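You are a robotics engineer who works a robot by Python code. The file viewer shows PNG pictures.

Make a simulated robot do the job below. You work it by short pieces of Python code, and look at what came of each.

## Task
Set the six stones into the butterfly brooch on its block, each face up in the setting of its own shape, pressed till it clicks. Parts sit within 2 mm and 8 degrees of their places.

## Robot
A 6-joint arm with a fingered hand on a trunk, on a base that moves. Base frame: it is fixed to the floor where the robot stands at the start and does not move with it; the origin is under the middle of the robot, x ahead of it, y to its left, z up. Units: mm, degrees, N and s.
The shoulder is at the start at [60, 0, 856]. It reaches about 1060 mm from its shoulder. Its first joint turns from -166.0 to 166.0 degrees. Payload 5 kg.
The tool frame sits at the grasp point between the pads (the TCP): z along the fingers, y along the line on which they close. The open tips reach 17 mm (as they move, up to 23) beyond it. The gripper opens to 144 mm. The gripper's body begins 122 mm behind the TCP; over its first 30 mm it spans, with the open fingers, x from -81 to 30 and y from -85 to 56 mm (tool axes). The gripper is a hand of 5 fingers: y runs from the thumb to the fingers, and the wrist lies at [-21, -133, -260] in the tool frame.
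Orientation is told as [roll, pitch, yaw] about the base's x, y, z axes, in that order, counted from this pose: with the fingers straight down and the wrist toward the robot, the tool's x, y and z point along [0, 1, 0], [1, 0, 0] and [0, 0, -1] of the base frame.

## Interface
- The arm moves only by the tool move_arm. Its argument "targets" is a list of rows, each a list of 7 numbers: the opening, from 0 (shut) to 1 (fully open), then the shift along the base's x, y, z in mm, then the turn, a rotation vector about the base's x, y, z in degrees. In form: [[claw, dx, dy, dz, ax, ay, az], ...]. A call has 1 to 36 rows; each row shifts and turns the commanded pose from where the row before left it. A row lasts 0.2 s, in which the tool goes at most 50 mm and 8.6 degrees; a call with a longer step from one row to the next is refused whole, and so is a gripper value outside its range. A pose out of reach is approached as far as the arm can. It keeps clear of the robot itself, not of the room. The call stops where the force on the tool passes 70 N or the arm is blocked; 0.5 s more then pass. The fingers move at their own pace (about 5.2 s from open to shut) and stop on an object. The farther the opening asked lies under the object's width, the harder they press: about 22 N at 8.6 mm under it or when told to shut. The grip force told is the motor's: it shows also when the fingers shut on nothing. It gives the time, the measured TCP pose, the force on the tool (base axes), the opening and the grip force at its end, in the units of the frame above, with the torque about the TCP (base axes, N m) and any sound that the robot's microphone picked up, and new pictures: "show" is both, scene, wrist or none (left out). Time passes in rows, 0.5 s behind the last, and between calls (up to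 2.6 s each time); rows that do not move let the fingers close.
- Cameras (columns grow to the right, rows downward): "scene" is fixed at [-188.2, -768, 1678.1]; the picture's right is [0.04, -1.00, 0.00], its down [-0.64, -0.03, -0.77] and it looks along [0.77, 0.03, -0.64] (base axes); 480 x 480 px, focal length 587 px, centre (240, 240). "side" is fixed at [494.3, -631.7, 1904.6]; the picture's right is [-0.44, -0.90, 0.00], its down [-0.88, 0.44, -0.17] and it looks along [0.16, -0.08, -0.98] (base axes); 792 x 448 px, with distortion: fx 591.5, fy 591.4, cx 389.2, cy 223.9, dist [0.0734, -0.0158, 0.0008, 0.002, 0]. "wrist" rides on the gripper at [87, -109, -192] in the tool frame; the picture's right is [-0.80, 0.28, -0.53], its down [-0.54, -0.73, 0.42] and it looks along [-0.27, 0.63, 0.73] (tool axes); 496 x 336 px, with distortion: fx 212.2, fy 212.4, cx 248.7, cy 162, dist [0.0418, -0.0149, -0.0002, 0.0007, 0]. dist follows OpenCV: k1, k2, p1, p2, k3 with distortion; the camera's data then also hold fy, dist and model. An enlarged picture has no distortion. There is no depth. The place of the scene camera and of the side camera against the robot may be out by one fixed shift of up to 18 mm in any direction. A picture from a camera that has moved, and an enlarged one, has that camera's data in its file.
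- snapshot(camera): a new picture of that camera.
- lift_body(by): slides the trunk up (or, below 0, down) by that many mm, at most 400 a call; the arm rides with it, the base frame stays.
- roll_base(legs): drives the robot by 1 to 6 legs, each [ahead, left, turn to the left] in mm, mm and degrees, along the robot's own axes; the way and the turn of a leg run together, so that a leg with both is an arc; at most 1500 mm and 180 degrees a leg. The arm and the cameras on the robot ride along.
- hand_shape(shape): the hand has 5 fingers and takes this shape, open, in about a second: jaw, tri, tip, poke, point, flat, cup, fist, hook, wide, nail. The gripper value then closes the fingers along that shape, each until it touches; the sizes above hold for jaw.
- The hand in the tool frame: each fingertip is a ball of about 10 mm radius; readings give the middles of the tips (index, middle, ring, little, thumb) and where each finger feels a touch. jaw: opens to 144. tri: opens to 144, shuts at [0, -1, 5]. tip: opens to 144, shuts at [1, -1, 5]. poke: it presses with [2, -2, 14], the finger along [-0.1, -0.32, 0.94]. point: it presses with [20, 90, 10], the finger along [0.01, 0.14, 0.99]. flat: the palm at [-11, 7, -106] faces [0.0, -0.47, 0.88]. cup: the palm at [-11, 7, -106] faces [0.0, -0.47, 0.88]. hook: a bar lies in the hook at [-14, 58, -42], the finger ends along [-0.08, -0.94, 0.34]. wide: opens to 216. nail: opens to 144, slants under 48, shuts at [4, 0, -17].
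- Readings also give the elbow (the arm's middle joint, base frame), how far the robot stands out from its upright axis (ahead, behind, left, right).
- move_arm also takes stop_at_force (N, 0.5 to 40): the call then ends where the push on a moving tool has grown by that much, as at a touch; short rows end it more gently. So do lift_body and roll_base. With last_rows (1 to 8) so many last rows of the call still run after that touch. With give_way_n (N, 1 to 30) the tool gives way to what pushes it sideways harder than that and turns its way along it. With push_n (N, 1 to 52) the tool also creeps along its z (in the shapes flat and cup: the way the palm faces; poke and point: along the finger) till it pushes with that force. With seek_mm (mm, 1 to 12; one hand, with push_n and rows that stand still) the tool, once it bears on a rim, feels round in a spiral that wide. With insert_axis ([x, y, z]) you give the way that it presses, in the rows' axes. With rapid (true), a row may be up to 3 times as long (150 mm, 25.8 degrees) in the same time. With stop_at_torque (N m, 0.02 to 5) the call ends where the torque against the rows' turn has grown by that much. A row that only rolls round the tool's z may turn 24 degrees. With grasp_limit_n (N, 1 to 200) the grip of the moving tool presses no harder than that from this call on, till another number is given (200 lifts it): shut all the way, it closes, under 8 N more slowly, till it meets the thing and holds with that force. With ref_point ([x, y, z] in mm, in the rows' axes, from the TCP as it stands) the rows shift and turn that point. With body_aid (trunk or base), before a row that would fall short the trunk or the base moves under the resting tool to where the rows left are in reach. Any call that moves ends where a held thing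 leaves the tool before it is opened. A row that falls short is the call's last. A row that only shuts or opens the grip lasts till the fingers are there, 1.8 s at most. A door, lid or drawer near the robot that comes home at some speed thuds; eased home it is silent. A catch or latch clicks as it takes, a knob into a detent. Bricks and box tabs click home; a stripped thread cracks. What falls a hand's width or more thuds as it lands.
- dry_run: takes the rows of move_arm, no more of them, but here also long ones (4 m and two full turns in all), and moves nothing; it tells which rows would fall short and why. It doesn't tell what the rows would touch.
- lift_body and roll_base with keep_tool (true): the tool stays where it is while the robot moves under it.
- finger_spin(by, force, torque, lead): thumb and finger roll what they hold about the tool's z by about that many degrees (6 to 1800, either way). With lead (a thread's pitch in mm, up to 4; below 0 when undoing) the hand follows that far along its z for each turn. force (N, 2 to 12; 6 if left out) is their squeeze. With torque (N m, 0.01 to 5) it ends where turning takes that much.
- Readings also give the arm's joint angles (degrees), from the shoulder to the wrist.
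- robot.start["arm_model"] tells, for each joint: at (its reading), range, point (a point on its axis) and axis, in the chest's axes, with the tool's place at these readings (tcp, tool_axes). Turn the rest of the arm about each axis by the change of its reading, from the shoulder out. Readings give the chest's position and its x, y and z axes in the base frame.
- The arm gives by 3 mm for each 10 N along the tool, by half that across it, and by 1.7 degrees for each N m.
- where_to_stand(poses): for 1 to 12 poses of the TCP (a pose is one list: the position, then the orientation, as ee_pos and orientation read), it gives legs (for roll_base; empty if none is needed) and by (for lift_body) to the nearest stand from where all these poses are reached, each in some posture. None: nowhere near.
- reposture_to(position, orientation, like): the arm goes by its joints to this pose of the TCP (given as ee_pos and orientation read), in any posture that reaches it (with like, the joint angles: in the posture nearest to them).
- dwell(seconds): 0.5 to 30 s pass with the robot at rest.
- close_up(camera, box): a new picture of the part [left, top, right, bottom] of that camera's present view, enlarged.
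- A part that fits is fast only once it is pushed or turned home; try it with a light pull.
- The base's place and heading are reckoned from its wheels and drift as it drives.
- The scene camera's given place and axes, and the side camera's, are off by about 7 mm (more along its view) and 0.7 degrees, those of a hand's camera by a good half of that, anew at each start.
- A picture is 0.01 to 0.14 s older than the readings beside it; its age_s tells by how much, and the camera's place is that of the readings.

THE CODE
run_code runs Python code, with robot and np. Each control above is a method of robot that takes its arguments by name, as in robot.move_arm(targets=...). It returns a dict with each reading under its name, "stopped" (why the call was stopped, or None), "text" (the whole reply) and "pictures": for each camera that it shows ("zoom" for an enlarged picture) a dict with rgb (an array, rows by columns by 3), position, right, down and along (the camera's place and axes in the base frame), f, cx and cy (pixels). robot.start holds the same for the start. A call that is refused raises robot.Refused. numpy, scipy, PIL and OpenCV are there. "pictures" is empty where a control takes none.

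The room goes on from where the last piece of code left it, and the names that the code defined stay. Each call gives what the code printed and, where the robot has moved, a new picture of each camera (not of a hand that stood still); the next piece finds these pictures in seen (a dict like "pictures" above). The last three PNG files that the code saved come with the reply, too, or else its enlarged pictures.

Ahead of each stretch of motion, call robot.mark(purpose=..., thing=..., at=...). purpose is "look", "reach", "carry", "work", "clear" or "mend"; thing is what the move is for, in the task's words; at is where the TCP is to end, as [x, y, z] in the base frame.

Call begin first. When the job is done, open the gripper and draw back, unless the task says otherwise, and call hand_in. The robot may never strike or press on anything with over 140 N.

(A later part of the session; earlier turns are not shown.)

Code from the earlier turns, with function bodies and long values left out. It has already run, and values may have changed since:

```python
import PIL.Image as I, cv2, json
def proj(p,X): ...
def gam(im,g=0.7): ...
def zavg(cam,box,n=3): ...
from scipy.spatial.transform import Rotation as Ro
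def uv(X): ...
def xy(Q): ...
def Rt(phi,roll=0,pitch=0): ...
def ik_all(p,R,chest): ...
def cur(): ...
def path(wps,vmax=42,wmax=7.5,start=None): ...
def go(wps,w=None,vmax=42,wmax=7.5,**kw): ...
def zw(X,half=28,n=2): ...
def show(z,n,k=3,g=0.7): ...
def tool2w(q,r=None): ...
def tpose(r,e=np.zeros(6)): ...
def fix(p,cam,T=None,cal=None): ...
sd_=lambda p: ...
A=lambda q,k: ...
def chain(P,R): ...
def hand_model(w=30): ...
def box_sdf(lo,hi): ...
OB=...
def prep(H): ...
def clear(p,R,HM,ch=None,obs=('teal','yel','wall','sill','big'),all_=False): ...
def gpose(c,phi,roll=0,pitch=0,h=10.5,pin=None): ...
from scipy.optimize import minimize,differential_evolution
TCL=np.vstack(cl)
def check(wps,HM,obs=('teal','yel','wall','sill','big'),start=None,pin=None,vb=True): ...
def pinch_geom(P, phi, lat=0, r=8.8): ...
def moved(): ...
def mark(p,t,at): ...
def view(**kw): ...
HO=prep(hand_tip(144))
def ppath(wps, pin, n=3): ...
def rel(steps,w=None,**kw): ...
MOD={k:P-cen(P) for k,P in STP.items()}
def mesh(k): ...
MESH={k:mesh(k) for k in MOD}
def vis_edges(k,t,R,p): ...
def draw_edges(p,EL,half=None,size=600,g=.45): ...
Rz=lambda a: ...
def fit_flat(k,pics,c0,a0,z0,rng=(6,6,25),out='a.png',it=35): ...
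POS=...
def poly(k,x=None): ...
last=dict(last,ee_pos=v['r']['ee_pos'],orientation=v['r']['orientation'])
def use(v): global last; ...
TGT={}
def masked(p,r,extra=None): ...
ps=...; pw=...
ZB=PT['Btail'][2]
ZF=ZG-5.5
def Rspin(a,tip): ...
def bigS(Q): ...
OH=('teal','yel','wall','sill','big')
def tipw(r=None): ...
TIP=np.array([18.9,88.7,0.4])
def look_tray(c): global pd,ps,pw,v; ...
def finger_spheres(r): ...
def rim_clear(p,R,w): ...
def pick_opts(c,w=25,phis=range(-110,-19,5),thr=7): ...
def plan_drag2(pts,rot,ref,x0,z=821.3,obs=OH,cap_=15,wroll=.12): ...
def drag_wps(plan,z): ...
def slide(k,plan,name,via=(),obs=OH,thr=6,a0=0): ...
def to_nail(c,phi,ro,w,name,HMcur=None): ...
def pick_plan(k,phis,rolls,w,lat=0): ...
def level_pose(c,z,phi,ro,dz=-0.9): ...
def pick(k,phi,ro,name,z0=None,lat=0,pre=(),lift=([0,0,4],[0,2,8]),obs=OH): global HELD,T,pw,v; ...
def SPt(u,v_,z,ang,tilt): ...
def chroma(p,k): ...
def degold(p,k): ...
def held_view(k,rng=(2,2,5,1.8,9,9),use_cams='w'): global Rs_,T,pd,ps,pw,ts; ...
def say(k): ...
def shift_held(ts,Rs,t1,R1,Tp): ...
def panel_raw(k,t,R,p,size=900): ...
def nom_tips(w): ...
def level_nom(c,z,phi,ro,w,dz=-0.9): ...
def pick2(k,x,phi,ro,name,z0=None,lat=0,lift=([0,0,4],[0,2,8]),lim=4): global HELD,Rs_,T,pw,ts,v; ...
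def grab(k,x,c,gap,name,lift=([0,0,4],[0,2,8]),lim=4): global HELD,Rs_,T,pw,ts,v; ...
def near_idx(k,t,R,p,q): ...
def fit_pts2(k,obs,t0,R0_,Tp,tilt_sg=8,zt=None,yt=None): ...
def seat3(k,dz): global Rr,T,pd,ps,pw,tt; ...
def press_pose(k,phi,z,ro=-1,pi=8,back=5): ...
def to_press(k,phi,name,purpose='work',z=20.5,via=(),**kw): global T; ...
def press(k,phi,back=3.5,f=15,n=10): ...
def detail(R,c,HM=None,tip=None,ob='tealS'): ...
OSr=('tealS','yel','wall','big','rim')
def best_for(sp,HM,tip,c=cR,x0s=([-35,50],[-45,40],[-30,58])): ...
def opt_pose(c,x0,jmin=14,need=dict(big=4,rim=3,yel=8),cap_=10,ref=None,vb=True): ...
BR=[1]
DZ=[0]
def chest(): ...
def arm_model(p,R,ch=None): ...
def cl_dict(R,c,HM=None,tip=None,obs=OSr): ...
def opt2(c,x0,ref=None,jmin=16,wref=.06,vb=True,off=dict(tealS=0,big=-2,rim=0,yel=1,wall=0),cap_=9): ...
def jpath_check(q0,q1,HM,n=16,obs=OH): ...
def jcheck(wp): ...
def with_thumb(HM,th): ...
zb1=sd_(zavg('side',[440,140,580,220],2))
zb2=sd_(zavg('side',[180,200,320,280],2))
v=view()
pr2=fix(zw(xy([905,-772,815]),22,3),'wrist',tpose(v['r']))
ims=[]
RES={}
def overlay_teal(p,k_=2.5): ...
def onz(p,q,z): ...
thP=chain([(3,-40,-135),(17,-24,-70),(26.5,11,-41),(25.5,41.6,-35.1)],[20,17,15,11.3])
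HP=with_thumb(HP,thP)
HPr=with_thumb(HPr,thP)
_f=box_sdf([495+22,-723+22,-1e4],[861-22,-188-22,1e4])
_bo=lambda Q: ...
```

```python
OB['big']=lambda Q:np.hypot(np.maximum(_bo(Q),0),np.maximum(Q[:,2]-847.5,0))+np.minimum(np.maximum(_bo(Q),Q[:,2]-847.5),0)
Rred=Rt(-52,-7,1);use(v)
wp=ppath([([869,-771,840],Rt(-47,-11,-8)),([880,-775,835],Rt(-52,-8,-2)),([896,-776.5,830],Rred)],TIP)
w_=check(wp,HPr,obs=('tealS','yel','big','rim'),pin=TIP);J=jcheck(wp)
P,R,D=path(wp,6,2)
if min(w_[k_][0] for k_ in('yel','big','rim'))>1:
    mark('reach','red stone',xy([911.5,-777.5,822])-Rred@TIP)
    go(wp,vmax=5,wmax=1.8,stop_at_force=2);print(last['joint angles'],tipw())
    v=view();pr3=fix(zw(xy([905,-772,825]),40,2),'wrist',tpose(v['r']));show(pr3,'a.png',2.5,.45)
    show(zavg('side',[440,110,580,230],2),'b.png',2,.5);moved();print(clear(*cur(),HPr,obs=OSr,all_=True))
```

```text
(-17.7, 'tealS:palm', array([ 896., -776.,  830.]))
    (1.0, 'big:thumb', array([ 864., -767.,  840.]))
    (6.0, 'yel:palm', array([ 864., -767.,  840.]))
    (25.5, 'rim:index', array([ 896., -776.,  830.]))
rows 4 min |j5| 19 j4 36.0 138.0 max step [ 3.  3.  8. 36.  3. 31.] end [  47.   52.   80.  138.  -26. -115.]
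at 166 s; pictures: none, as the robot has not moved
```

```python
def intr(R,c,HM,tip,vb=False):
    p=xy(c)-R@tip;r=clear(p,R,HM,obs=('yel','big','rim'),all_=True)
    if r[0]==-99:
        BR[0]=1-BR[0];r=clear(p,R,HM,obs=('yel','big','rim'),all_=True);BR[0]=1-BR[0]
        if r[0]==-99: return 1e3
    d={l.split(':')[0]:x for x,l in r};S,lab=HM;Q=uv(p+S[:,:3]@R.T);ds=OB['tealS'](Q)-S[:,3];dh=OB['teal'](Q)-S[:,3]
    m=np.linalg.norm(S[:,:3]-tip,axis=1)>28;fl=(Q[m,2]-S[m,3]).min()-813
    pen=4*(max(0,5-d['big'])+max(0,3-d['yel'])+max(0,1-d['rim'])+max(0,1-fl));cost=np.maximum(0,2-ds).sum()*.2+.3*max(0,-dh.min())
    if vb:
        sol=ik_all(p,R,chest());print('  cost %.1f pen %.1f'%(cost,pen),'sheet %.1f %s'%(ds.min(),lab[ds.argmin()]),'n',(ds<0).sum(),'hull %.0f'%dh.min(),r,'z',uv(R[:,2]),sol[0][3:].round(),sol[1][3:].round())
    return cost+pen
def scan(HM,tip,c,sps):
    for sp in sps:
        f=lambda a:intr(Rspin([a[0],a[1],sp],tip),c,HM,tip)
        r=min([minimize(f,x0,method='Nelder-Mead',options=dict(initial_simplex=np.vstack([x0,np.array(x0)+np.eye(2)*5]),maxfev=50)) for x0 in([-35,50],[-45,40],[-60,50])],key=lambda r:r.fun)
        print(sp,r.x.round(),end='');intr(Rspin([*r.x,sp],tip),c,HM,tip,True)
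cR=[912,-773,822]
print('point');scan(HPr,TIP,cR,list(range(-20,61,20))+list(range(120,221,15)))
print('nail open');scan(HO,np.array([.3,81,4.3]),cR,range(60,221,20))
```

```text
point
-20 [-91.  58.]  cost 37.7 pen 0.0 sheet -14.5 index n 12 hull -43 [(5.0, 'big:rest'), (14.2, 'rim:index'), (153.1, 'yel:arm')] z [-0.3  -0.33 -0.9 ] [139. -80. -67.] [-87.  80.  67.]
0 [-55.  45.]  cost 61.6 pen 0.0 sheet -14.3 index n 23 hull -44 [(5.0, 'big:rest'), (16.6, 'rim:index'), (59.4, 'yel:wrist')] z [-0.03 -0.11 -0.99] [118. -29. -83.] [-77.  29.  82.]
20 [-52.  42.]  cost 63.9 pen 0.0 sheet -18.4 palm n 22 hull -37 [(5.0, 'big:rest'), (17.7, 'rim:index'), (54.5, 'yel:arm')] z [ 0.13  0.06 -0.99] [134. -26. -85.] [-59.  26.  82.]
40 [-39.  41.]  cost 67.5 pen 0.0 sheet -13.9 index n 24 hull -30 [(3.0, 'yel:arm'), (5.0, 'big:rest'), (18.1, 'rim:index')] z [ 0.28  0.23 -0.93] [ 164.  -16. -113.] [-24.  16.  59.]
60 [-37.  34.]  cost 54.0 pen 0.0 sheet -13.2 index n 30 hull -28 [(3.0, 'yel:arm'), (5.0, 'big:rest'), (18.1, 'rim:index')] z [ 0.37  0.36 -0.85] [-173.  -31. -111.] [-9. 31. 53.]
120 [-69.  46.]  cost 33.3 pen 0.0 sheet -15.5 thumb n 9 hull -31 [(4.1, 'rim:index'), (5.0, 'big:rest'), (82.1, 'yel:arm')] z [ 0.82 -0.46 -0.35] [125. -30.  42.] [ -70.   30. -153.]
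135 [-54.  46.]  cost 40.9 pen 0.0 sheet -16.5 thumb n 14 hull -35 [(2.8, 'rim:index'), (5.0, 'big:index'), (59.4, 'yel:arm')] z [ 0.9  -0.36 -0.24] [101. -11.  58.] [ -85.   11. -128.]
150 [-34.  47.]  cost 37.0 pen 0.0 sheet -12.9 thumb n 21 hull -27 [(2.3, 'rim:index'), (3.0, 'yel:arm'), (5.0, 'big:rest')] z [ 0.98 -0.18 -0.13] [ -58.  -14. -148.] [115.  14.  25.]
165 [-35.  46.]  cost 49.9 pen 7.6 sheet -12.5 thumb n 26 hull -23 [(0.1, 'rim:index'), (3.1, 'yel:arm'), (4.0, 'big:index')] z [ 0.93 -0.35 -0.09] [ -55.  -12. -135.] [119.  12.  39.]
180 [-71.  45.]  cost 64.9 pen 8.2 sheet -17.5 thumb n 28 hull -30 [(-1.0, 'rim:index'), (5.6, 'big:index'), (60.2, 'yel:cam')] z [ 0.41 -0.91 -0.09] [116. -33. 112.] [-81.  33. -85.]
195 [-65.  45.]  cost 66.0 pen 10.6 sheet -15.2 thumb n 27 hull -25 [(-1.2, 'rim:index'), (5.0, 'big:index'), (51.7, 'yel:cam')] z [ 0.35 -0.93 -0.08] [102. -27. 133.] [-92.  27. -61.]
210 [-64.  53.]  cost 38.9 pen 29.7 sheet -12.6 index n 17 hull -21 [(-2.8, 'rim:index'), (5.6, 'big:index'), (80.6, 'yel:cam')] z [ 0.19 -0.98  0.02] [ 81. -36. 175.] [-118.   36.  -24.]
nail open
60 [-39.  37.]  cost 60.5 pen 0.0 sheet -17.6 palm n 31 hull -29 [(3.0, 'yel:arm'), (4.0, 'rim:index'), (5.0, 'big:rest')] z [ 0.47  0.29 -0.83] [ 179.  -20. -106.] [-12.  20.  64.]
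80 [-37.  34.]  cost 47.1 pen 0.4 sheet -11.9 index n 25 hull -27 [(3.6, 'yel:arm'), (4.1, 'rim:index'), (4.9, 'big:rest')] z [ 0.6   0.31 -0.73] [-170.  -27.  -95.] [-4. 27. 71.]
100 [-79.  46.]  cost 13.9 pen 0.0 sheet -6.7 index n 7 hull -24 [(4.5, 'rim:index'), (5.0, 'big:rest'), (100.0, 'yel:arm')] z [ 0.73 -0.46 -0.5 ] [136. -47.  27.] [ -68.   47. -177.]
120 [-74.  47.]  cost 11.2 pen 0.0 sheet -6.6 index n 2 hull -23 [(2.9, 'rim:index'), (5.0, 'big:rest'), (89.2, 'yel:arm')] z [ 0.75 -0.57 -0.33] [126. -39.  50.] [ -74.   39. -151.]
140 [-58.  45.]  cost 19.8 pen 0.0 sheet -6.6 index n 11 hull -22 [(1.1, 'rim:index'), (5.0, 'big:rest'), (55.7, 'yel:cam')] z [ 0.84 -0.5  -0.23] [109. -19.  61.] [ -80.   19. -128.]
160 [-46.  43.]  cost 81.3 pen 8.0 sheet -15.7 thumb n 32 hull -44 [(-1.0, 'rim:index'), (5.0, 'big:index'), (20.5, 'yel:cam')] z [ 0.85 -0.5  -0.18] [119.  -6.  53.] [ -64.    6. -130.]
180 [-87.  48.]  cost 67.3 pen 40.3 sheet -14.3 thumb n 23 hull -64 [(-3.9, 'rim:index'), (16.5, 'big:index'), (81.2, 'yel:cam')] z [ 0.09 -0.99 -0.04] [134. -59. 119.] [-78.  59. -93.]
200 [-88.  54.]  cost 40.4 pen 62.0 sheet -14.2 thumb n 19 hull -24 [(-5.7, 'rim:index'), (23.2, 'big:palm'), (121.8, 'yel:cam')] z [-0.14 -0.99  0.04] [127. -64. 149.] [-88.  64. -66.]
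220 [-81.  55.]  cost 31.0 pen 52.3 sheet -13.2 index n 17 hull -20 [(-4.8, 'rim:index'), (22.8, 'big:palm'), (123.1, 'yel:cam')] z [-0.23 -0.97 -0.02] [115. -57. 174.] [-95.  57. -37.]
at 166 s; pictures: none, as the robot has not moved
```

```python
def pick_map(w,us,vs,phis=range(-100,-19,10),rolls=(-25,-18,-12,-6),thr=6):
    HM=prep(hand_model(w))
    for u in us:
        row=[]
        for v_ in vs:
            ok=[]
            for phi in phis:
                for ro in rolls[::-1]:
                    p,R=gpose(xy([u,v_,ZF]),phi,ro,-2.5,h=11.3)
                    if rim_clear(p,R,w)<2: continue
                    if clear(p,R,HM,obs=('teal','yel','big'))[0]>=thr: ok.append((phi,ro));break
            row.append('%d:'%v_+(','.join('%d/%d'%(-a,-b) for a,b in ok) or '-'))
        print(u,' | '.join(row))
for b in(0,1):
    BR[0]=b;print('branch',b);pick_map(26,range(735,851,15),(-805,-815,-825,-835,-845))
BR[0]=0
```

```text
branch 0
735 -805:- | -815:- | -825:80/18 | -835:80/25 | -845:-
750 -805:- | -815:60/25 | -825:80/18,70/25,60/25 | -835:70/25,60/25 | -845:70/25
765 -805:- | -815:60/25,50/25 | -825:80/18,70/18,60/25 | -835:70/25,60/25 | -845:70/25
780 -805:- | -815:60/18,50/25 | -825:80/12,70/18,60/25,50/25 | -835:70/18,60/25 | -845:60/25
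795 -805:- | -815:- | -825:70/18,60/18 | -835:- | -845:-
810 -805:- | -815:- | -825:- | -835:- | -845:-
825 -805:- | -815:- | -825:- | -835:- | -845:-
840 -805:- | -815:- | -825:- | -835:- | -845:-
branch 1
735 -805:- | -815:- | -825:80/25 | -835:80/25 | -845:-
750 -805:- | -815:60/25 | -825:80/18,70/25,60/25 | -835:70/25 | -845:-
765 -805:- | -815:60/25 | -825:80/18,70/25,60/25 | -835:70/25,60/25 | -845:-
780 -805:- | -815:60/25,50/25 | -825:70/18,60/25,50/25 | -835:60/25 | -845:-
795 -805:- | -815:- | -825:70/18 | -835:- | -845:-
810 -805:- | -815:- | -825:- | -835:- | -845:-
825 -805:- | -815:- | -825:- | -835:- | -845:-
840 -805:- | -815:- | -825:- | -835:- | -845:-
at 166 s; pictures: none, as the robot has not moved
```

```python
def set_big(u1=859,v0=-721):
    global _bo
    _f=box_sdf([u1-366+22,v0+22,-1e4],[u1-22,v0+534-22,1e4]);_bo=lambda Q:_f(Q)-22
def best_roll(c,phi,HM,w,rolls=np.arange(-28,3,3)):
    b=(-99,0,'')
    for ro in rolls:
        p,R=gpose(xy([*c,ZF]),phi,ro,-2.5,h=11.3);cl_=clear(p,R,HM,obs=('teal','yel','big'))
        if rim_clear(p,R,w)>1.5 and cl_[0]+ro*.1>b[0]+b[1]*.1: b=(cl_[0],ro,cl_[1])
    return b
def pick_map(w,us,vs,phis=range(-90,-29,10),thr=6):
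    HM=prep(hand_model(w))
    for u in us:
        print(u,' | '.join('%d:'%v_+','.join('%d/%d(%d)'%(-phi,-b[1],b[0]) for phi in phis for b in[best_roll((u,v_),phi,HM,w)] if b[0]>=thr) for v_ in vs))
set_big();pick_map(26,range(745,851,15),(-812,-822,-832))
TN=np.array([.3,81,4.3])
S,lab=HO;print(S[np.array(lab)=='rest'].round()[::4].tolist(),S[np.array(lab)=='index'].round()[::3].tolist(),S[np.array(lab)=='thumb'].round()[::3].tolist())
```

```text
745 -812:60/28(14) | -822:80/22(20),70/25(23),60/28(22) | -832:80/22(10),70/28(25),60/28(16)
760 -812:60/25(16),50/28(15) | -822:80/19(16),70/25(23),60/28(23),50/28(11) | -832:80/16(7),70/25(21),60/28(22)
775 -812:60/22(17),50/25(15) | -822:80/13(14),70/22(22),60/22(17),50/28(15) | -832:80/13(6),70/22(15),60/25(18),50/28(15)
790 -812:60/16(11),50/22(6) | -822:80/10(12),70/16(17),60/19(9),50/22(6) | -832:70/16(9),60/22(8)
805 -812: | -822:80/7(9),70/13(7) | -832:
820 -812: | -822: | -832:
835 -812: | -822: | -832:
850 -812: | -822: | -832:
[[-14.0, 48.0, -112.0, 12.0], [-14.0, 46.0, -83.0, 13.0], [-14.0, 44.0, -54.0, 14.0], [-14.0, 28.0, -45.0, 13.0], [-13.0, 8.0, -49.0, 11.0], [-41.0, 42.0, -115.0, 12.0], [-40.0, 38.0, -87.0, 13.0], [-38.0, 35.0, -59.0, 14.0], [-37.0, 19.0, -52.0, 13.0], [-36.0, 0.0, -59.0, 11.0], [-68.0, 28.0, -114.0, 12.0], [-66.0, 25.0, -84.0, 13.0], [-64.0, 23.0, -62.0, 14.0], [-53.0, -4.0, -65.0, 12.0], [-52.0, -13.0, -88.0, 9.0]] [[14.0, 43.0, -114.0, 13.0], [12.0, 54.0, -95.0, 13.0], [9.0, 64.0, -76.0, 14.0], [7.0, 74.0, -56.0, 14.0], [5.0, 80.0, -42.0, 14.0], [3.0, 85.0, -20.0, 12.0], [2.0, 83.0, -3.0, 11.0]] [[0.0, -50.0, -135.0, 22.0], [0.0, -60.0, -114.0, 20.0], [0.0, -71.0, -94.0, 18.0], [0.0, -81.0, -73.0, 16.0], [0.0, -83.0, -58.0, 15.0], [0.0, -86.0, -35.0, 14.0], [0.0, -86.0, -19.0, 13.0], [1.0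, -83.0, 4.0, 11.0], [7.0, -55.0, -103.0, 18.0]]
at 166 s; pictures: none, as the robot has not moved
```

```python
print([ (j.get('range')) for j in robot.start['arm_model']['joints']] if 'joints' in robot.start['arm_model'] else robot.start['arm_model'].keys())
HM=prep(hand_model(12));BR[0]=1
for dz in (25,0,-100,-200):
    DZ[0]=dz
    for phi,ro,pi in((119,-6.5,-3),(119,-2,-3),(119,-6.5,3),(112,-6.5,-3),(105,-6.5,-3)):
        p,R=gpose(xy([*TGT['blue1'][:2],ZB]),phi,ro,pi,h=14);s=ik_all(p,R,chest())
        print(dz,phi,ro,pi,s[1].round() if s else None,clear(p,R,HM,obs=OH))
DZ[0]=0;BR[0]=0
for k_ in('blue1','blue2'):
    print(k_,MOD[k_].round(1).tolist())
    for phi in range(-180,0,6):
        c,gap,ang=pinch_geom(poly(k_),phi,0);print('  ',phi,'%.1f'%gap,ang) if max(abs(ang[0][0]),abs(ang[1][0]))<22 else None
```

```text
dict_keys(['at', 'range', 'point', 'axis', 'slides', 'tcp', 'tool_axes'])
25 119 -6.5 -3 None (-99, 'ik')
25 119 -2 -3 None (-99, 'ik')
25 119 -6.5 3 None (-99, 'ik')
25 112 -6.5 -3 None (-99, 'ik')
25 105 -6.5 -3 None (-99, 'ik')
0 119 -6.5 -3 None (-99, 'ik')
0 119 -2 -3 None (-99, 'ik')
0 119 -6.5 3 None (-99, 'ik')
0 112 -6.5 -3 None (-99, 'ik')
0 105 -6.5 -3 None (-99, 'ik')
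-100 119 -6.5 -3 None (-99, 'ik')
-100 119 -2 -3 None (-99, 'ik')
-100 119 -6.5 3 None (-99, 'ik')
-100 112 -6.5 -3 None (-99, 'ik')
-100 105 -6.5 -3 None (-99, 'ik')
-200 119 -6.5 -3 None (-99, 'ik')
-200 119 -2 -3 None (-99, 'ik')
-200 119 -6.5 3 None (-99, 'ik')
-200 112 -6.5 -3 None (-99, 'ik')
-200 105 -6.5 -3 None (-99, 'ik')
blue1 [[19.3, 3.5], [-0.2, 10.4], [-15.8, 3.3], [-13.5, -7.1], [3.8, -10.5]]
   -162 31.0 [[9.4, 2.0, 2.8, 7.8], [-15.3, 0.0, 0.0, 20.7]]
   -156 31.2 [[3.4, 2.0, 5.3, 5.3], [-1.7, 0.0, 0.0, 20.7]]
   -150 30.9 [[-2.6, 2.0, 7.8, 2.8], [11.8, 0.0, 0.0, 20.7]]
   -108 17.9 [[21.5, 3.0, 4.7, 12.9], [13.1, 0.0, 12.8, 7.9]]
   -102 16.9 [[15.5, 3.0, 6.8, 10.8], [7.1, 0.0, 14.8, 5.9]]
   -96 16.3 [[9.5, 3.0, 8.8, 8.8], [1.1, 0.0, 16.7, 4.0]]
   -90 16.2 [[3.5, 3.0, 10.8, 6.8], [-4.9, 0.0, 18.7, 2.0]]
   -84 16.4 [[-2.5, 3.0, 12.7, 4.9], [-10.9, 0.0, 20.6, 0.1]]
   -78 16.8 [[-8.5, 3.0, 14.6, 3.0], [-4.1, 0.0, 20.7, 0.0]]
   -72 17.3 [[-14.5, 3.0, 16.6, 1.0], [3.0, 0.0, 20.7, 0.0]]
   -66 17.6 [[-13.2, 3.0, 17.6, 0.0], [10.1, 0.0, 20.7, 0.0]]
   -60 17.6 [[-5.6, 3.0, 17.6, 0.0], [8.9, 1.0, 1.3, 15.9]]
   -54 17.5 [[2.0, 3.0, 17.6, 0.0], [2.9, 1.0, 3.2, 14.0]]
   -48 17.3 [[9.6, 3.0, 17.6, 0.0], [-3.1, 1.0, 5.1, 12.1]]
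   -42 17.1 [[8.4, 4.0, 1.3, 19.6], [-9.1, 1.0, 7.1, 10.1]]
   -36 17.3 [[2.4, 4.0, 3.4, 17.5], [-15.1, 1.0, 9.1, 8.1]]
   -30 18.0 [[-3.6, 4.0, 5.4, 15.5], [-21.1, 1.0, 11.2, 6.0]]
blue2 [[-5.5, -19.0], [10.3, -4.8], [8.4, 12.6], [-1.8, 16.3], [-10.4, 1.1]]
   -180 17.9 [[-10.1, 3.0, 17.5, 0.0], [13.6, 0.0, 21.2, 0.0]]
   -174 17.6 [[-2.9, 3.0, 17.5, 0.0], [14.9, 1.0, 1.0, 16.5]]
   -168 17.1 [[4.2, 3.0, 17.5, 0.0], [8.9, 1.0, 3.0, 14.5]]
   -162 16.7 [[10.3, 4.0, 0.2, 20.5], [2.9, 1.0, 5.0, 12.5]]
   -156 16.4 [[4.3, 4.0, 2.2, 18.5], [-3.1, 1.0, 6.9, 10.6]]
   -150 16.6 [[-1.7, 4.0, 4.1, 16.5], [-9.1, 1.0, 8.9, 8.6]]
   -144 17.2 [[-7.7, 4.0, 6.1, 14.6], [-15.1, 1.0, 10.9, 6.6]]
   -138 18.2 [[-13.7, 4.0, 8.1, 12.6], [-21.1, 1.0, 13.1, 4.5]]
   -96 31.1 [[-9.8, 0.0, 0.0, 21.2], [0.4, 2.0, 3.4, 7.5]]
   -90 31.3 [[3.7, 0.0, 0.0, 21.2], [-5.6, 2.0, 5.8, 5.0]]
   -84 31.2 [[17.4, 0.0, 0.0, 21.2], [-11.6, 2.0, 8.3, 2.5]]
   -36 18.2 [[2.4, 0.0, 15.9, 5.3], [21.2, 3.0, 6.2, 11.3]]
   -30 17.5 [[-3.6, 0.0, 18.0, 3.3], [15.2, 3.0, 8.4, 9.1]]
   -24 17.4 [[-9.6, 0.0, 20.0, 1.2], [9.2, 3.0, 10.4, 7.1]]
   -18 17.5 [[-9.8, 0.0, 21.2, 0.0], [3.2, 3.0, 12.3, 5.2]]
   -12 17.8 [[-2.0, 0.0, 21.2, 0.0], [-2.8, 3.0, 14.3, 3.2]]
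   -6 17.9 [[5.8, 0.0, 21.2, 0.0], [-8.8, 3.0, 16.2, 1.3]]
at 166 s; pictures: none, as the robot has not moved
```

```python
OHr=('teal','yel','wall','sill','big','rim')
def opt3(c,x0,ref=None,jmin=15,wref=.04,vb=True,cap_=14,obs=OHr,HM=None,tip=None,phi=None):
    HM=HM or HPr;tip=TIP if tip is None else tip
    def f(a):
        d,q=cl_dict(Rt(*a),c,HM,tip,obs)
        if d is None: return 1e3
        e=np.minimum(list(d.values()),cap_)
        return -e.min()-.1*e.sum()+.6*max(0,jmin-abs(q[4]))+.3*max(0,abs(q[3])-152)+(wref*np.degrees(Ro.from_matrix(Rt(*a)@Rt(*ref).T).magnitude()) if ref is not None else 0)+(.5*abs(a[0]-phi) if phi is not None else 0)
    x=np.array(x0,float)
    for st in (7,2): x=minimize(f,x,method='Nelder-Mead',options=dict(initial_simplex=np.vstack([x,x+np.eye(3)*st]),maxfev=110)).x
    if vb:
        R=Rt(*x);q=cl_dict(R,c,HM,tip,obs)[1];print(np.round(c),x.round(),clear(xy(c)-R@tip,R,HM,obs=obs,all_=True)[:3],q.round() if q is not None else None)
    return x
for x0 in([-64,12,-20],[-80,20,-12],[-50,0,-20],[-95,30,-5]): opt3([891,-863.7,821.3],x0)
for x0 in([-64,12,-20],[-80,20,-12]): opt3([891,-863.7,821.3],x0,obs=('tealS',)+OHr[1:])
print('end');
for ph in(-90,-105,-120,-135): opt3([773,-836,821.3],[ph,0,-5],phi=ph)
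print('blue1')
for ph in(-60,-75,-90,-105,-120): opt3([752.4,-895.2,821.3],[ph,-10,-10],phi=ph)
for ph in(-60,-75,-90): opt3([742,-826,821.3],[ph,-20,-5],phi=ph)
```

```text
[ 891. -864.  821.] [-65.  14. -21.] [(10.7, 'rim:thumb'), (10.7, 'teal:index'), (10.8, 'big:thumb')] [ 54.  61.  85.  34. -32.   7.]
[ 891. -864.  821.] [-66.  14. -21.] [(10.6, 'teal:thumb'), (10.8, 'big:thumb'), (10.8, 'rim:thumb')] [ 54.  61.  85.  34. -32.   6.]
[ 891. -864.  821.] [-66.  14. -21.] [(10.6, 'teal:thumb'), (10.9, 'big:thumb'), (10.9, 'rim:thumb')] [ 54.  61.  85.  34. -32.   7.]
[ 891. -864.  821.] [-75.  28. -17.] [(9.4, 'big:thumb'), (9.4, 'teal:thumb'), (9.5, 'yel:wrist')] [ 55.  62.  86.  26. -34.  28.]
[ 891. -864.  821.] [-57.   3. -22.] [(10.7, 'tealS:thumb'), (10.9, 'yel:wrist'), (11.2, 'rim:thumb')] [ 54.  61.  85.  39. -31.  -9.]
[ 891. -864.  821.] [-67.  17. -21.] [(9.6, 'tealS:thumb'), (9.7, 'big:thumb'), (9.7, 'rim:thumb')] [ 54.  62.  85.  31. -34.  13.]
end
[ 773. -836.  821.] [-90. -11.   2.] [(16.1, 'yel:palm'), (22.9, 'big:thumb'), (35.6, 'rim:thumb')] [ 47.  57.  71. 149. -58. -80.]
[ 773. -836.  821.] [-105.   -2.   -1.] [(18.9, 'yel:palm'), (20.2, 'big:rest'), (33.9, 'rim:thumb')] [ 45.  60.  68. 149. -63. -60.]
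[ 773. -836.  821.] [-119.    5.    0.] [(14.0, 'big:rest'), (14.0, 'teal:cam'), (29.5, 'yel:palm')] [ 45.  64.  61. 155. -69. -45.]
[ 773. -836.  821.] [-120.    5.    0.] [(14.0, 'big:rest'), (14.0, 'teal:cam'), (30.5, 'yel:palm')] [ 44.  64.  60. 155. -70. -45.]
blue1
[ 752. -895.  821.] [-60. -47.   2.] [(18.4, 'yel:rest'), (25.1, 'rim:index'), (42.3, 'big:thumb')] [  47.   64.   67.  127.  -66. -105.]
[ 752. -895.  821.] [-75. -38.  -2.] [(21.5, 'yel:rest'), (23.4, 'teal:wrist'), (23.9, 'rim:index')] [ 47.  69.  56. 139. -75. -95.]
[ 752. -895.  821.] [-90. -24.  -7.] [(16.5, 'yel:rest'), (19.8, 'teal:wrist'), (24.3, 'rim:index')] [ 47.  69.  54. 145. -75. -78.]
[ 752. -895.  821.] [-105.   -4.  -15.] [(14.8, 'yel:palm'), (21.7, 'teal:cam'), (26.6, 'rim:index')] [ 46.  68.  63. 134. -69. -47.]
[ 752. -895.  821.] [-119.   11.  -18.] [(14.0, 'rim:rest'), (14.0, 'teal:cam'), (18.3, 'big:rest')] [ 44.  71.  60. 131. -71. -25.]
[ 742. -826.  821.] [-60. -47.  17.] [(16.3, 'yel:rest'), (19.4, 'big:thumb'), (32.6, 'rim:thumb')] [  46.   60.   66.  147.  -72. -123.]
[ 742. -826.  821.] [-75. -40.  10.] [(14.0, 'big:thumb'), (14.0, 'yel:rest'), (30.3, 'rim:thumb')] [  45.   64.   59.  153.  -81. -105.]
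[ 742. -826.  821.] [-90. -32.   5.] [(14.0, 'big:thumb'), (14.0, 'yel:rest'), (19.7, 'teal:wrist')] [ 45.  69.  50. 161. -89. -88.]
at 166 s; pictures: none, as the robot has not moved
```

```python
def mkplan(a,b,pts):
    pts=np.array(pts,float);L=np.r_[0,np.cumsum(np.linalg.norm(np.diff(pts,axis=0),axis=1))];L/=L[-1]
    Ra,Rb=Rt(*a),Rt(*b);w=uv(Ro.from_matrix(Rb@Ra.T).as_rotvec());print('rot',np.degrees(w).round())
    return Ra,Rb,np.cross(w,[0,0,-9.4])[:2],pts,L
def jcheck(wp,start=None):
    P,R,D=path(wp,20,4,start);J=np.array([ik_all(p,r,chest())[BR[0]] for p,r in zip(P,R)]);print('min |j5| %.0f'%abs(J[:,4]).min(),'j4',J[:,3].min().round(),J[:,3].max().round(),'j6',J[:,5].min().round(),J[:,5].max().round(),'max step',abs(np.diff(J,axis=0)).max(0).round(),'end',J[-1].round());return J
pl2=mkplan([-63,11,-21],[-116,4,-1],[POS['blue2'][:2],[850,-858],[773,-836]]);print(pl2[2])
c=pl2[3][0]+pl2[2]/2
via2=[([856,-785,846],Rt(-46,-7,-11)),([862,-838,838],Rt(-60,6,-18))]
wp=ppath(via2+[([c[0]-4,c[1]+2,830],pl2[0]),([*c,825.5],pl2[0])],TIP);w_=check(wp,HPr,obs=OHr,pin=TIP);jcheck(wp)
st=(xy([*c,821.3])-pl2[0]@TIP,pl2[0]);wd=drag_wps(pl2,821);w_=check(wd,HPr,obs=OHr,pin=TIP,start=st);jcheck(wd,st);
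```

```text
rot [ 21.   7. -54.]
[-1.21  3.39]
    (-1.4, 'yel:palm', array([ 860., -818.,  841.]))
    (1.0, 'big:thumb', array([ 864., -767.,  840.]))
    (4.3, 'teal:index', array([ 864., -767.,  840.]))
    (14.9, 'rim:thumb', array([ 891., -862.,  826.]))
min |j5| 19 j4 34.0 52.0 j6 -38.0 4.0 max step [ 1.  3.  3.  7.  2. 11.] end [ 54.  60.  86.  34. -31.   3.]
    (3.0, 'big:thumb', array([ 858., -858.,  821.]))
    (8.7, 'teal:index', array([ 891., -862.,  821.]))
    (8.7, 'yel:wrist', array([ 891., -862.,  821.]))
    (11.0, 'rim:thumb', array([ 891., -862.,  821.]))
min |j5| 31 j4 34.0 152.0 j6 -48.0 3.0 max step [ 1.  1.  3. 11.  5.  7.] end [ 44.  63.  62. 152. -68. -47.]
at 166 s; pictures: none, as the robot has not moved
```

```python
def opt_wps(lst,**kw):
    return [(np.array(c,float),Rt(*opt3(c,a,ref=a,**kw))) for c,a in lst]
via2=opt_wps([([864,-785,843],[-44,-7,-10]),([868,-815,836],[-54,0,-14]),([875,-843,832],[-60,6,-18])],cap_=11,wref=.15)
def drag_path(W,z=821,off0=None,tip=None):
    # W: (stone uv, R) ; the ball rolls on the stone's top as it tilts
    tip=TIP if tip is None else tip;ro=[np.zeros(2)]
    for (a,Ra),(b,Rb) in zip(W,W[1:]): ro.append(ro[-1]-np.cross(uv(Ro.from_matrix(Rb@Ra.T).as_rotvec()),[0,0,-9.4])[:2])
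    ro=np.array(ro);ro=ro-(ro.max(0)+ro.min(0))/2 if off0 is None else ro+off0;print('ball on stone',ro.round(1).tolist())
    return [(xy([*(c[:2]+o),z])-R@tip,R) for (c,R),o in zip(W,ro)]
W2=[(np.r_[POS['blue2'][:2],821.3],Rt(-65,13.5,-21))]+opt_wps([([866,-862,821.3],[-74,12,-15]),([835,-856,821.3],[-88,9,-9]),([804,-846,821.3],[-102,6,-5]),([773,-836,821.3],[-117,4,-1])],cap_=13,wref=.15)
wd=drag_path(W2);c=uv(wd[0][0]+wd[0][1]@TIP)[:2];Ra=wd[0][1]
wp=ppath(via2+[([c[0]-3,c[1]+2,828.5],Ra),([*c,825.5],Ra)],TIP);w_=check(wp,HPr,obs=OHr,pin=TIP);jcheck(wp)
w2_=check(wd[1:],HPr,obs=OHr,pin=TIP,start=wd[0]);jcheck(wd[1:],wd[0]);
```

```text
[ 864 -785  843] [-66.  15.  -7.] [(10.9, 'teal:index'), (11.0, 'big:rest'), (11.0, 'yel:palm')] [ 51.  47.  97.  49. -15. -11.]
[ 868 -815  836] [-74.  22.  -7.] [(11.0, 'big:thumb'), (11.0, 'teal:index'), (11.1, 'yel:wrist')] [ 53.  51.  94.  38. -18.   9.]
[ 875 -843  832] [-71.  15. -13.] [(11.0, 'big:thumb'), (11.0, 'teal:index'), (11.0, 'yel:wrist')] [ 52.  55.  89.  50. -22.  -7.]
[ 866. -862.  821.] [-73.  12. -13.] [(13.0, 'big:thumb'), (15.1, 'yel:wrist'), (21.8, 'rim:thumb')] [ 52.  57.  85.  65. -25. -20.]
[ 835. -856.  821.] [-88.   9.  -8.] [(13.0, 'big:thumb'), (25.7, 'rim:thumb'), (34.9, 'teal:thumb')] [ 48.  57.  81. 110. -36. -46.]
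[ 804. -846.  821.] [-102.    6.   -5.] [(13.0, 'big:rest'), (29.8, 'rim:thumb'), (34.8, 'yel:palm')] [ 45.  59.  72. 135. -52. -51.]
[ 773. -836.  821.] [-116.    4.   -1.] [(13.0, 'big:rest'), (23.1, 'teal:cam'), (26.7, 'yel:palm')] [ 44.  63.  63. 152. -67. -47.]
ball on stone [[-0.9, 1.6], [-0.2, 0.4], [0.4, -0.3], [0.9, -0.9], [0.9, -1.6]]
    (1.0, 'big:thumb', array([ 864., -767.,  840.]))
    (4.3, 'teal:index', array([ 864., -767.,  840.]))
    (6.0, 'yel:palm', array([ 864., -767.,  840.]))
    (14.5, 'rim:thumb', array([ 890., -862.,  825.]))
min |j5| 15 j4 33.0 50.0 j6 -35.0 9.0 max step [1. 2. 2. 7. 4. 9.] end [ 54.  61.  86.  33. -32.   7.]
    (9.5, 'yel:wrist', array([ 888., -862.,  821.]))
    (9.9, 'big:thumb', array([ 890., -862.,  821.]))
    (10.3, 'rim:thumb', array([ 890., -862.,  821.]))
    (10.7, 'teal:index', array([ 890., -862.,  821.]))
min |j5| 25 j4 33.0 152.0 j6 -51.0 7.0 max step [ 1.  1.  3. 13.  5. 10.] end [ 44.  63.  63. 152. -67. -47.]
at 166 s; pictures: none, as the robot has not moved
```

```python
def do_slide(k,wp,wd,name,a0,tip=None,vm=13):
    tip=TIP if tip is None else tip;c=uv(wd[0][0]+wd[0][1]@tip)
    mark('reach',name,wd[0][0]);go(wp,vmax=18,wmax=5)
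    use(view());e=c[:2]-tipw()[:2];h=tipw()[2]-821.5;print('off',e,'gap',h)
    if np.linalg.norm(last['wrist_force'])>3 or np.linalg.norm(e)>5: return
    rel([[e[0],e[1],-max(0,h-1.5)]]+[[0,0,-.7]]*6,stop_at_force=2)
    if not(last.get('touch') and last['touch'][0]): print('no touch',tipw());return
    return do_drag(k,wd,name,a0,tip,vm)
def do_drag(k,wd,name,a0,tip,vm=13):
    c=uv(wd[0][0]+wd[0][1]@tip);dz=uv(tool2w(tip))[2]-.7-c[2];print('dz',dz,tipw());w=[(p+[0,0,dz],R) for p,R in wd[1:]]
    mark('work',name,w[-1][0]);go(w,vmax=vm,wmax=4);look_tray(tipw()[:2])
    POS[k]=fit_flat(k,[masked(pw,v['r'])],tipw(v['r'])[:2],a0,ZF,(7,7,35),it=45)
do_slide('blue2',wp,wd,'blue stone',-30)
```

```text
t 169.8 stop None | uv [ 840.92 -794.14  789.2 ] phi -65.1 ori [13.5, -21.0, -79.6] F [-1.2, 0.5, -0.3] w 0.1 gf 0.1
    {"joints allow a turn about the tool's z of": [80.0, -120.0]}
off [-1.99 -2.84] gap 2.233631306877328
t 171.7 stop None | uv [ 838.94 -798.07  784.3 ] phi -65.2 ori [13.6, -21.1, -79.7] F [-0.2, -0.1, 1.4] w 136.5 gf 0.1
    {'touch': [[18.2, 86.0, 6.4], None, None, None, None], "joints allow a turn about the tool's z of": [80.0, -110.0]}
dz -1.6847819202904475 [ 890.53 -863.42  821.13]
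t 175.4 stop None | uv [ 796.38 -748.13  817.3 ] phi -116.2 ori [4.5, -1.2, -130.7] F [0.7, -0.8, 3.0] w 0.0 gf 0.0
    {'touch': [[17.8, 89.9, 7.8], None, None, None, None], "joints allow a turn about the tool's z of": [10.0, -160.0]}
tip [ 773.52 -837.46  820.88] [ 774.16 -838.09  820.75] [19.0, 90.3, -0.2]
blue2 uv,angle [ 782.18 -836.46  -47.68] score 0.02
at 175 s; pictures: scene, wrist, side, b.png, a.png
```

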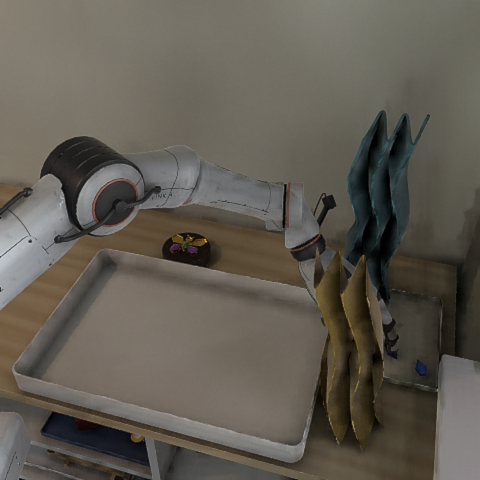

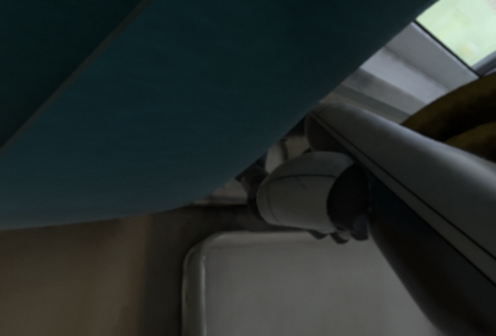

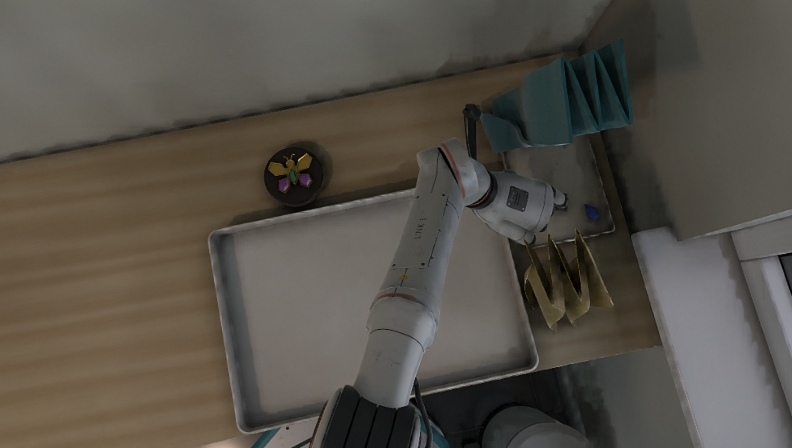

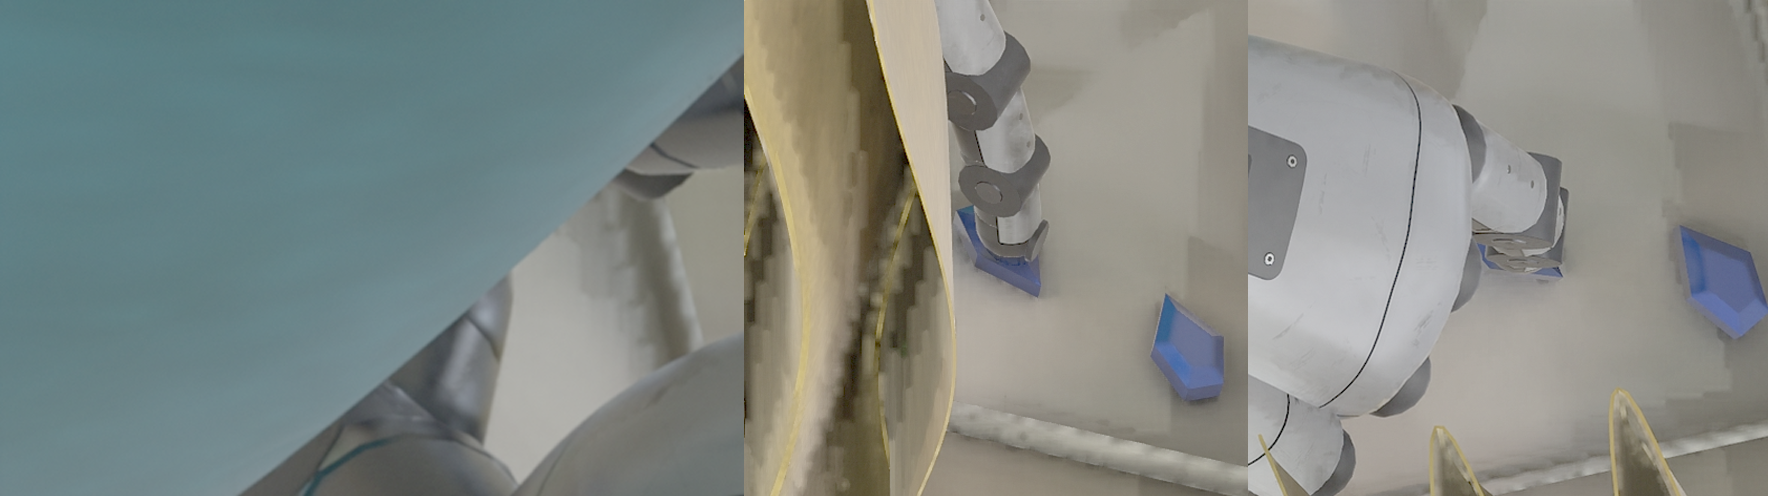

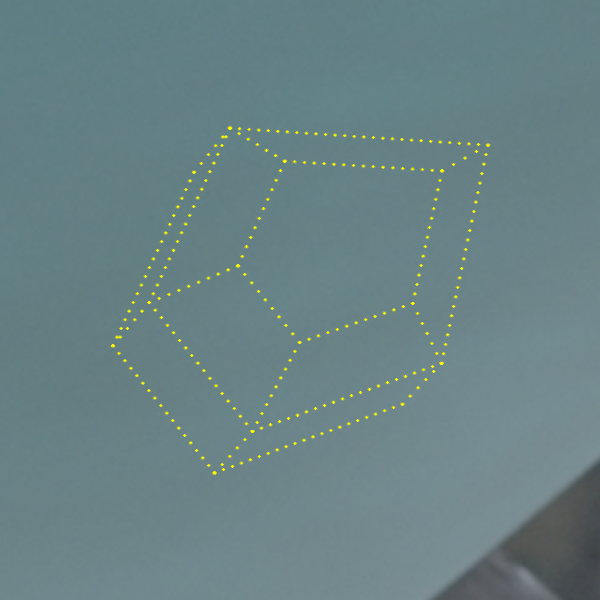

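```python
def blue_only(p):
    q=dict(p);a=np.asarray(p['rgb']).astype(float);m=np.clip((a[...,2]-a[...,0])/(a.sum(2)+1)*6,0,1);q['rgb']=(np.dstack([200-150*m]*3)).astype(np.uint8);return q
print(onz(ps,A((1040-744,296),1.05),ZF),onz(ps,A((957-744,210),1.05),ZF+5.5),onz(ps,A((975-744,267),1.05),ZF))
POS['blue2']=fit_flat('blue2',[blue_only(ps),blue_only(pd)],[773,-836],-40,ZF,(5,5,25),it=45)
print(poly('blue2').round())
W1=opt_wps([([752.4,-895.2,821.3],[-102,-8,-12]),([747,-860,821.3],[-98,-14,-4]),([741,-826,821.3],[-95,-22,4])],cap_=13,wref=.15)
wd=drag_path(W1);c=uv(wd[0][0]+wd[0][1]@TIP)[:2];Ra=wd[0][1];q0=uv(tool2w(TIP))
wp=ppath([(q0+[0,0,8],cur()[1]),([763,-866,833],Rt(-110,-1,-7)),([c[0]+2,c[1]+5,829],Ra),([*c,825.5],Ra)],TIP);w_=check(wp,HPr,obs=OHr,pin=TIP);jcheck(wp)
w2_=check(wd[1:],HPr,obs=OHr,pin=TIP,start=wd[0]);jcheck(wd[1:],wd[0]);
```

```text
[ 763.   -851.53  804.69] [ 784.55 -823.69  810.19] [ 768.57 -831.67  804.69]
blue2 uv,angle [ 777.4  -837.95  -46.92] score 0.22
[[ 763. -851.]
 [ 784. -848.]
 [ 791. -832.]
 [ 785. -823.]
 [ 769. -831.]]
[ 752. -895.  821.] [-102.   -8.  -12.] [(15.1, 'yel:palm'), (17.0, 'teal:cam'), (25.9, 'rim:index')] [ 47.  67.  62. 138. -69. -56.]
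[ 747. -860.  821.] [-100.  -16.   -5.] [(13.0, 'yel:rest'), (24.9, 'big:thumb'), (28.3, 'teal:cam')] [ 46.  66.  59. 151. -75. -68.]
[ 741. -826.  821.] [-98. -25.   1.] [(13.0, 'big:thumb'), (13.0, 'yel:rest'), (25.5, 'teal:wrist')] [ 44.  68.  52. 161. -87. -76.]
ball on stone [[-1.2, 1.3], [-0.2, -0.1], [1.2, -1.3]]
    (11.4, 'big:rest', array([ 774., -836.,  820.]))
    (13.1, 'yel:palm', array([ 751., -894.,  825.]))
    (16.6, 'teal:cam', array([ 762., -869.,  833.]))
    (29.7, 'rim:index', array([ 751., -894.,  825.]))
min |j5| 67 j4 138.0 152.0 j6 -55.0 -46.0 max step [1. 1. 1. 3. 1. 2.] end [ 47.  66.  62. 138. -69. -55.]
    (12.7, 'yel:rest', array([ 746., -851.,  821.]))
    (13.5, 'big:thumb', array([ 742., -827.,  821.]))
    (18.5, 'teal:cam', array([ 751., -894.,  821.]))
    (26.6, 'rim:index', array([ 751., -894.,  821.]))
min |j5| 68 j4 138.0 161.0 j6 -76.0 -55.0 max step [0. 1. 3. 5. 4. 5.] end [ 44.  68.  52. 161. -88. -76.]
at 175 s; pictures: a.png
```

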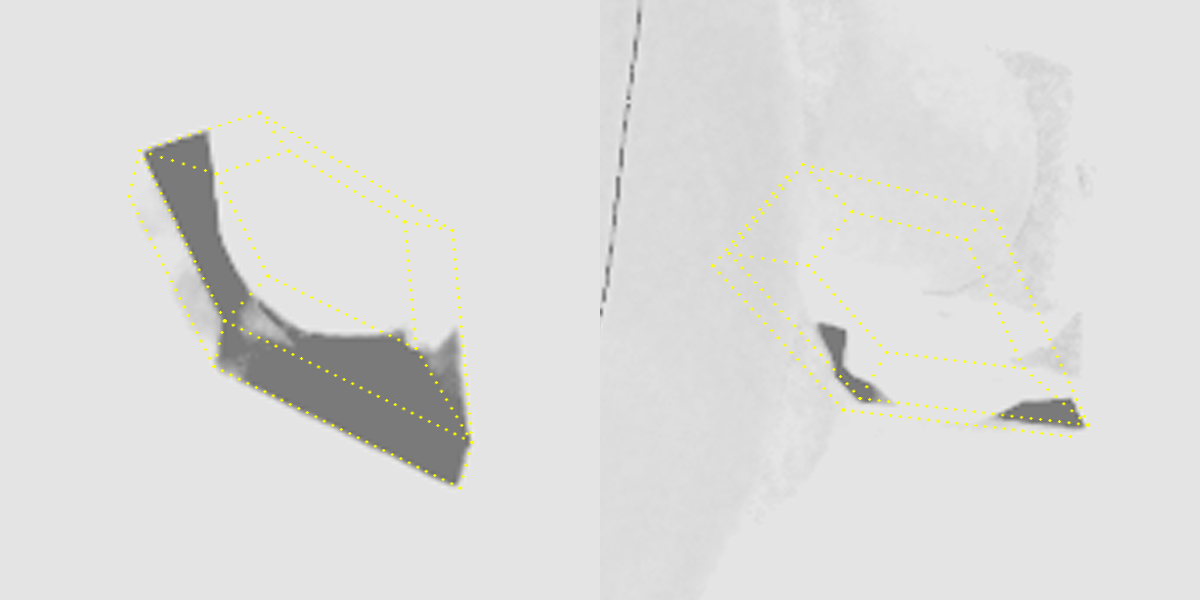

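```python
W1=opt_wps([([752.4,-895.2,821.3],[-102,-8,-12]),([741,-878,821.3],[-95,-20,-6]),([738,-855,821.3],[-88,-29,0]),([742,-826,821.3],[-80,-36,7])],cap_=13,wref=.15)
wd=drag_path(W1);c=uv(wd[0][0]+wd[0][1]@TIP)[:2];Ra=wd[0][1];q0=uv(tool2w(TIP))
wp=ppath([(q0+[0,0,9],cur()[1]),([763,-866,834],Rt(-110,-1,-7)),([c[0]+2,c[1]+5,830],Ra),([*c,826.5],Ra)],TIP);w_=check(wp,HPr,obs=OHr,pin=TIP);jcheck(wp)
w2_=check(wd[1:],HPr,obs=OHr,pin=TIP,start=wd[0]);J=jcheck(wd[1:],wd[0])
def do_drag(k,wd,name,a0,tip,vm=13):
    c=uv(wd[0][0]+wd[0][1]@tip);dz=uv(tool2w(tip))[2]-.7-c[2];print('dz',dz,tipw());w=[(p+[0,0,dz],R) for p,R in wd[1:]]
    mark('work',name,w[-1][0]);go(w,vmax=vm,wmax=4);look_tray(tipw()[:2])
    POS[k]=fit_flat(k,[blue_only(p) for p in(pw,ps,pd)],tipw(v['r'])[:2],a0,ZF,(7,7,25),it=45)
if min(x[0] for x in list(w_.values())+list(w2_.values()))>7 and J[:,3].max()<160:
    do_slide('blue1',wp,wd,'blue stone',15)
```

```text
[ 752. -895.  821.] [-102.   -8.  -12.] [(15.1, 'yel:palm'), (17.0, 'teal:cam'), (25.9, 'rim:index')] [ 47.  67.  62. 138. -69. -56.]
[ 741. -878.  821.] [-97. -22.  -6.] [(13.0, 'yel:rest'), (16.8, 'teal:wrist'), (30.6, 'rim:index')] [ 46.  71.  51. 151. -82. -72.]
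[ 738. -855.  821.] [-89. -33.  -3.] [(13.0, 'yel:rest'), (16.7, 'big:thumb'), (22.8, 'rim:thumb')] [ 44.  71.  52. 152. -87. -82.]
[ 742. -826.  821.] [-75. -39.   9.] [(13.0, 'big:thumb'), (13.0, 'yel:rest'), (29.7, 'rim:thumb')] [  45.   64.   61.  152.  -79. -103.]
ball on stone [[-2.6, 1.9], [-0.5, 0.6], [1.3, -0.1], [2.6, -1.9]]
    (11.4, 'big:rest', array([ 774., -836.,  820.]))
    (11.5, 'yel:palm', array([ 750., -893.,  826.]))
    (16.7, 'teal:cam', array([ 762., -869.,  834.]))
    (30.9, 'rim:index', array([ 750., -893.,  826.]))
min |j5| 67 j4 138.0 152.0 j6 -55.0 -46.0 max step [0. 1. 1. 3. 1. 2.] end [ 47.  66.  63. 138. -68. -55.]
    (12.5, 'yel:rest', array([ 740., -877.,  821.]))
    (13.5, 'big:thumb', array([ 743., -835.,  821.]))
    (15.4, 'teal:cam', array([ 746., -889.,  821.]))
    (22.3, 'rim:thumb', array([ 740., -853.,  821.]))
min |j5| 68 j4 137.0 153.0 j6 -104.0 -55.0 max step [1. 1. 3. 4. 4. 5.] end [  45.   64.   59.  152.  -80. -104.]
t 177.2 stop None | uv [ 748.64 -806.34  809.2 ] phi -102.2 ori [-8.1, -11.7, -116.7] F [-0.2, -0.3, 0.4] w 0.0 gf 0.1
    {"joints allow a turn about the tool's z of": [30.0, -50.0]}
off [-0.14  2.68] gap 3.263537862273779
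t 179.1 stop None | uv [ 748.99 -802.12  804.4 ] phi -102.3 ori [-8.0, -11.9, -116.8] F [-0.9, 0.6, 1.6] w 0.0 gf 0.1
    {'touch': [[21.2, 87.9, 8.9], None, None, None, None], "joints allow a turn about the tool's z of": [30.0, -50.0]}
dz -1.9711254892149555 [ 750.03 -892.1   819.88]
t 182.4 stop None | uv [ 710.1  -752.37  848.7 ] phi -75.1 ori [-39.6, 8.3, -89.6] F [-0.6, -1.2, 7.1] w 136.2 gf 0.1
    {'touch': [[24.9, 96.0, 8.1], None, None, None, None], "joints allow a turn about the tool's z of": [30.0, -30.0]}
tip [ 746.79 -831.9   823.69] [ 746.21 -830.74  823.04] [19.4, 89.0, -0.1]
blue1 uv,angle [ 744.73 -829.2    10.89] score 0.20
at 182 s; pictures: scene, wrist, side, b.png, a.png
```

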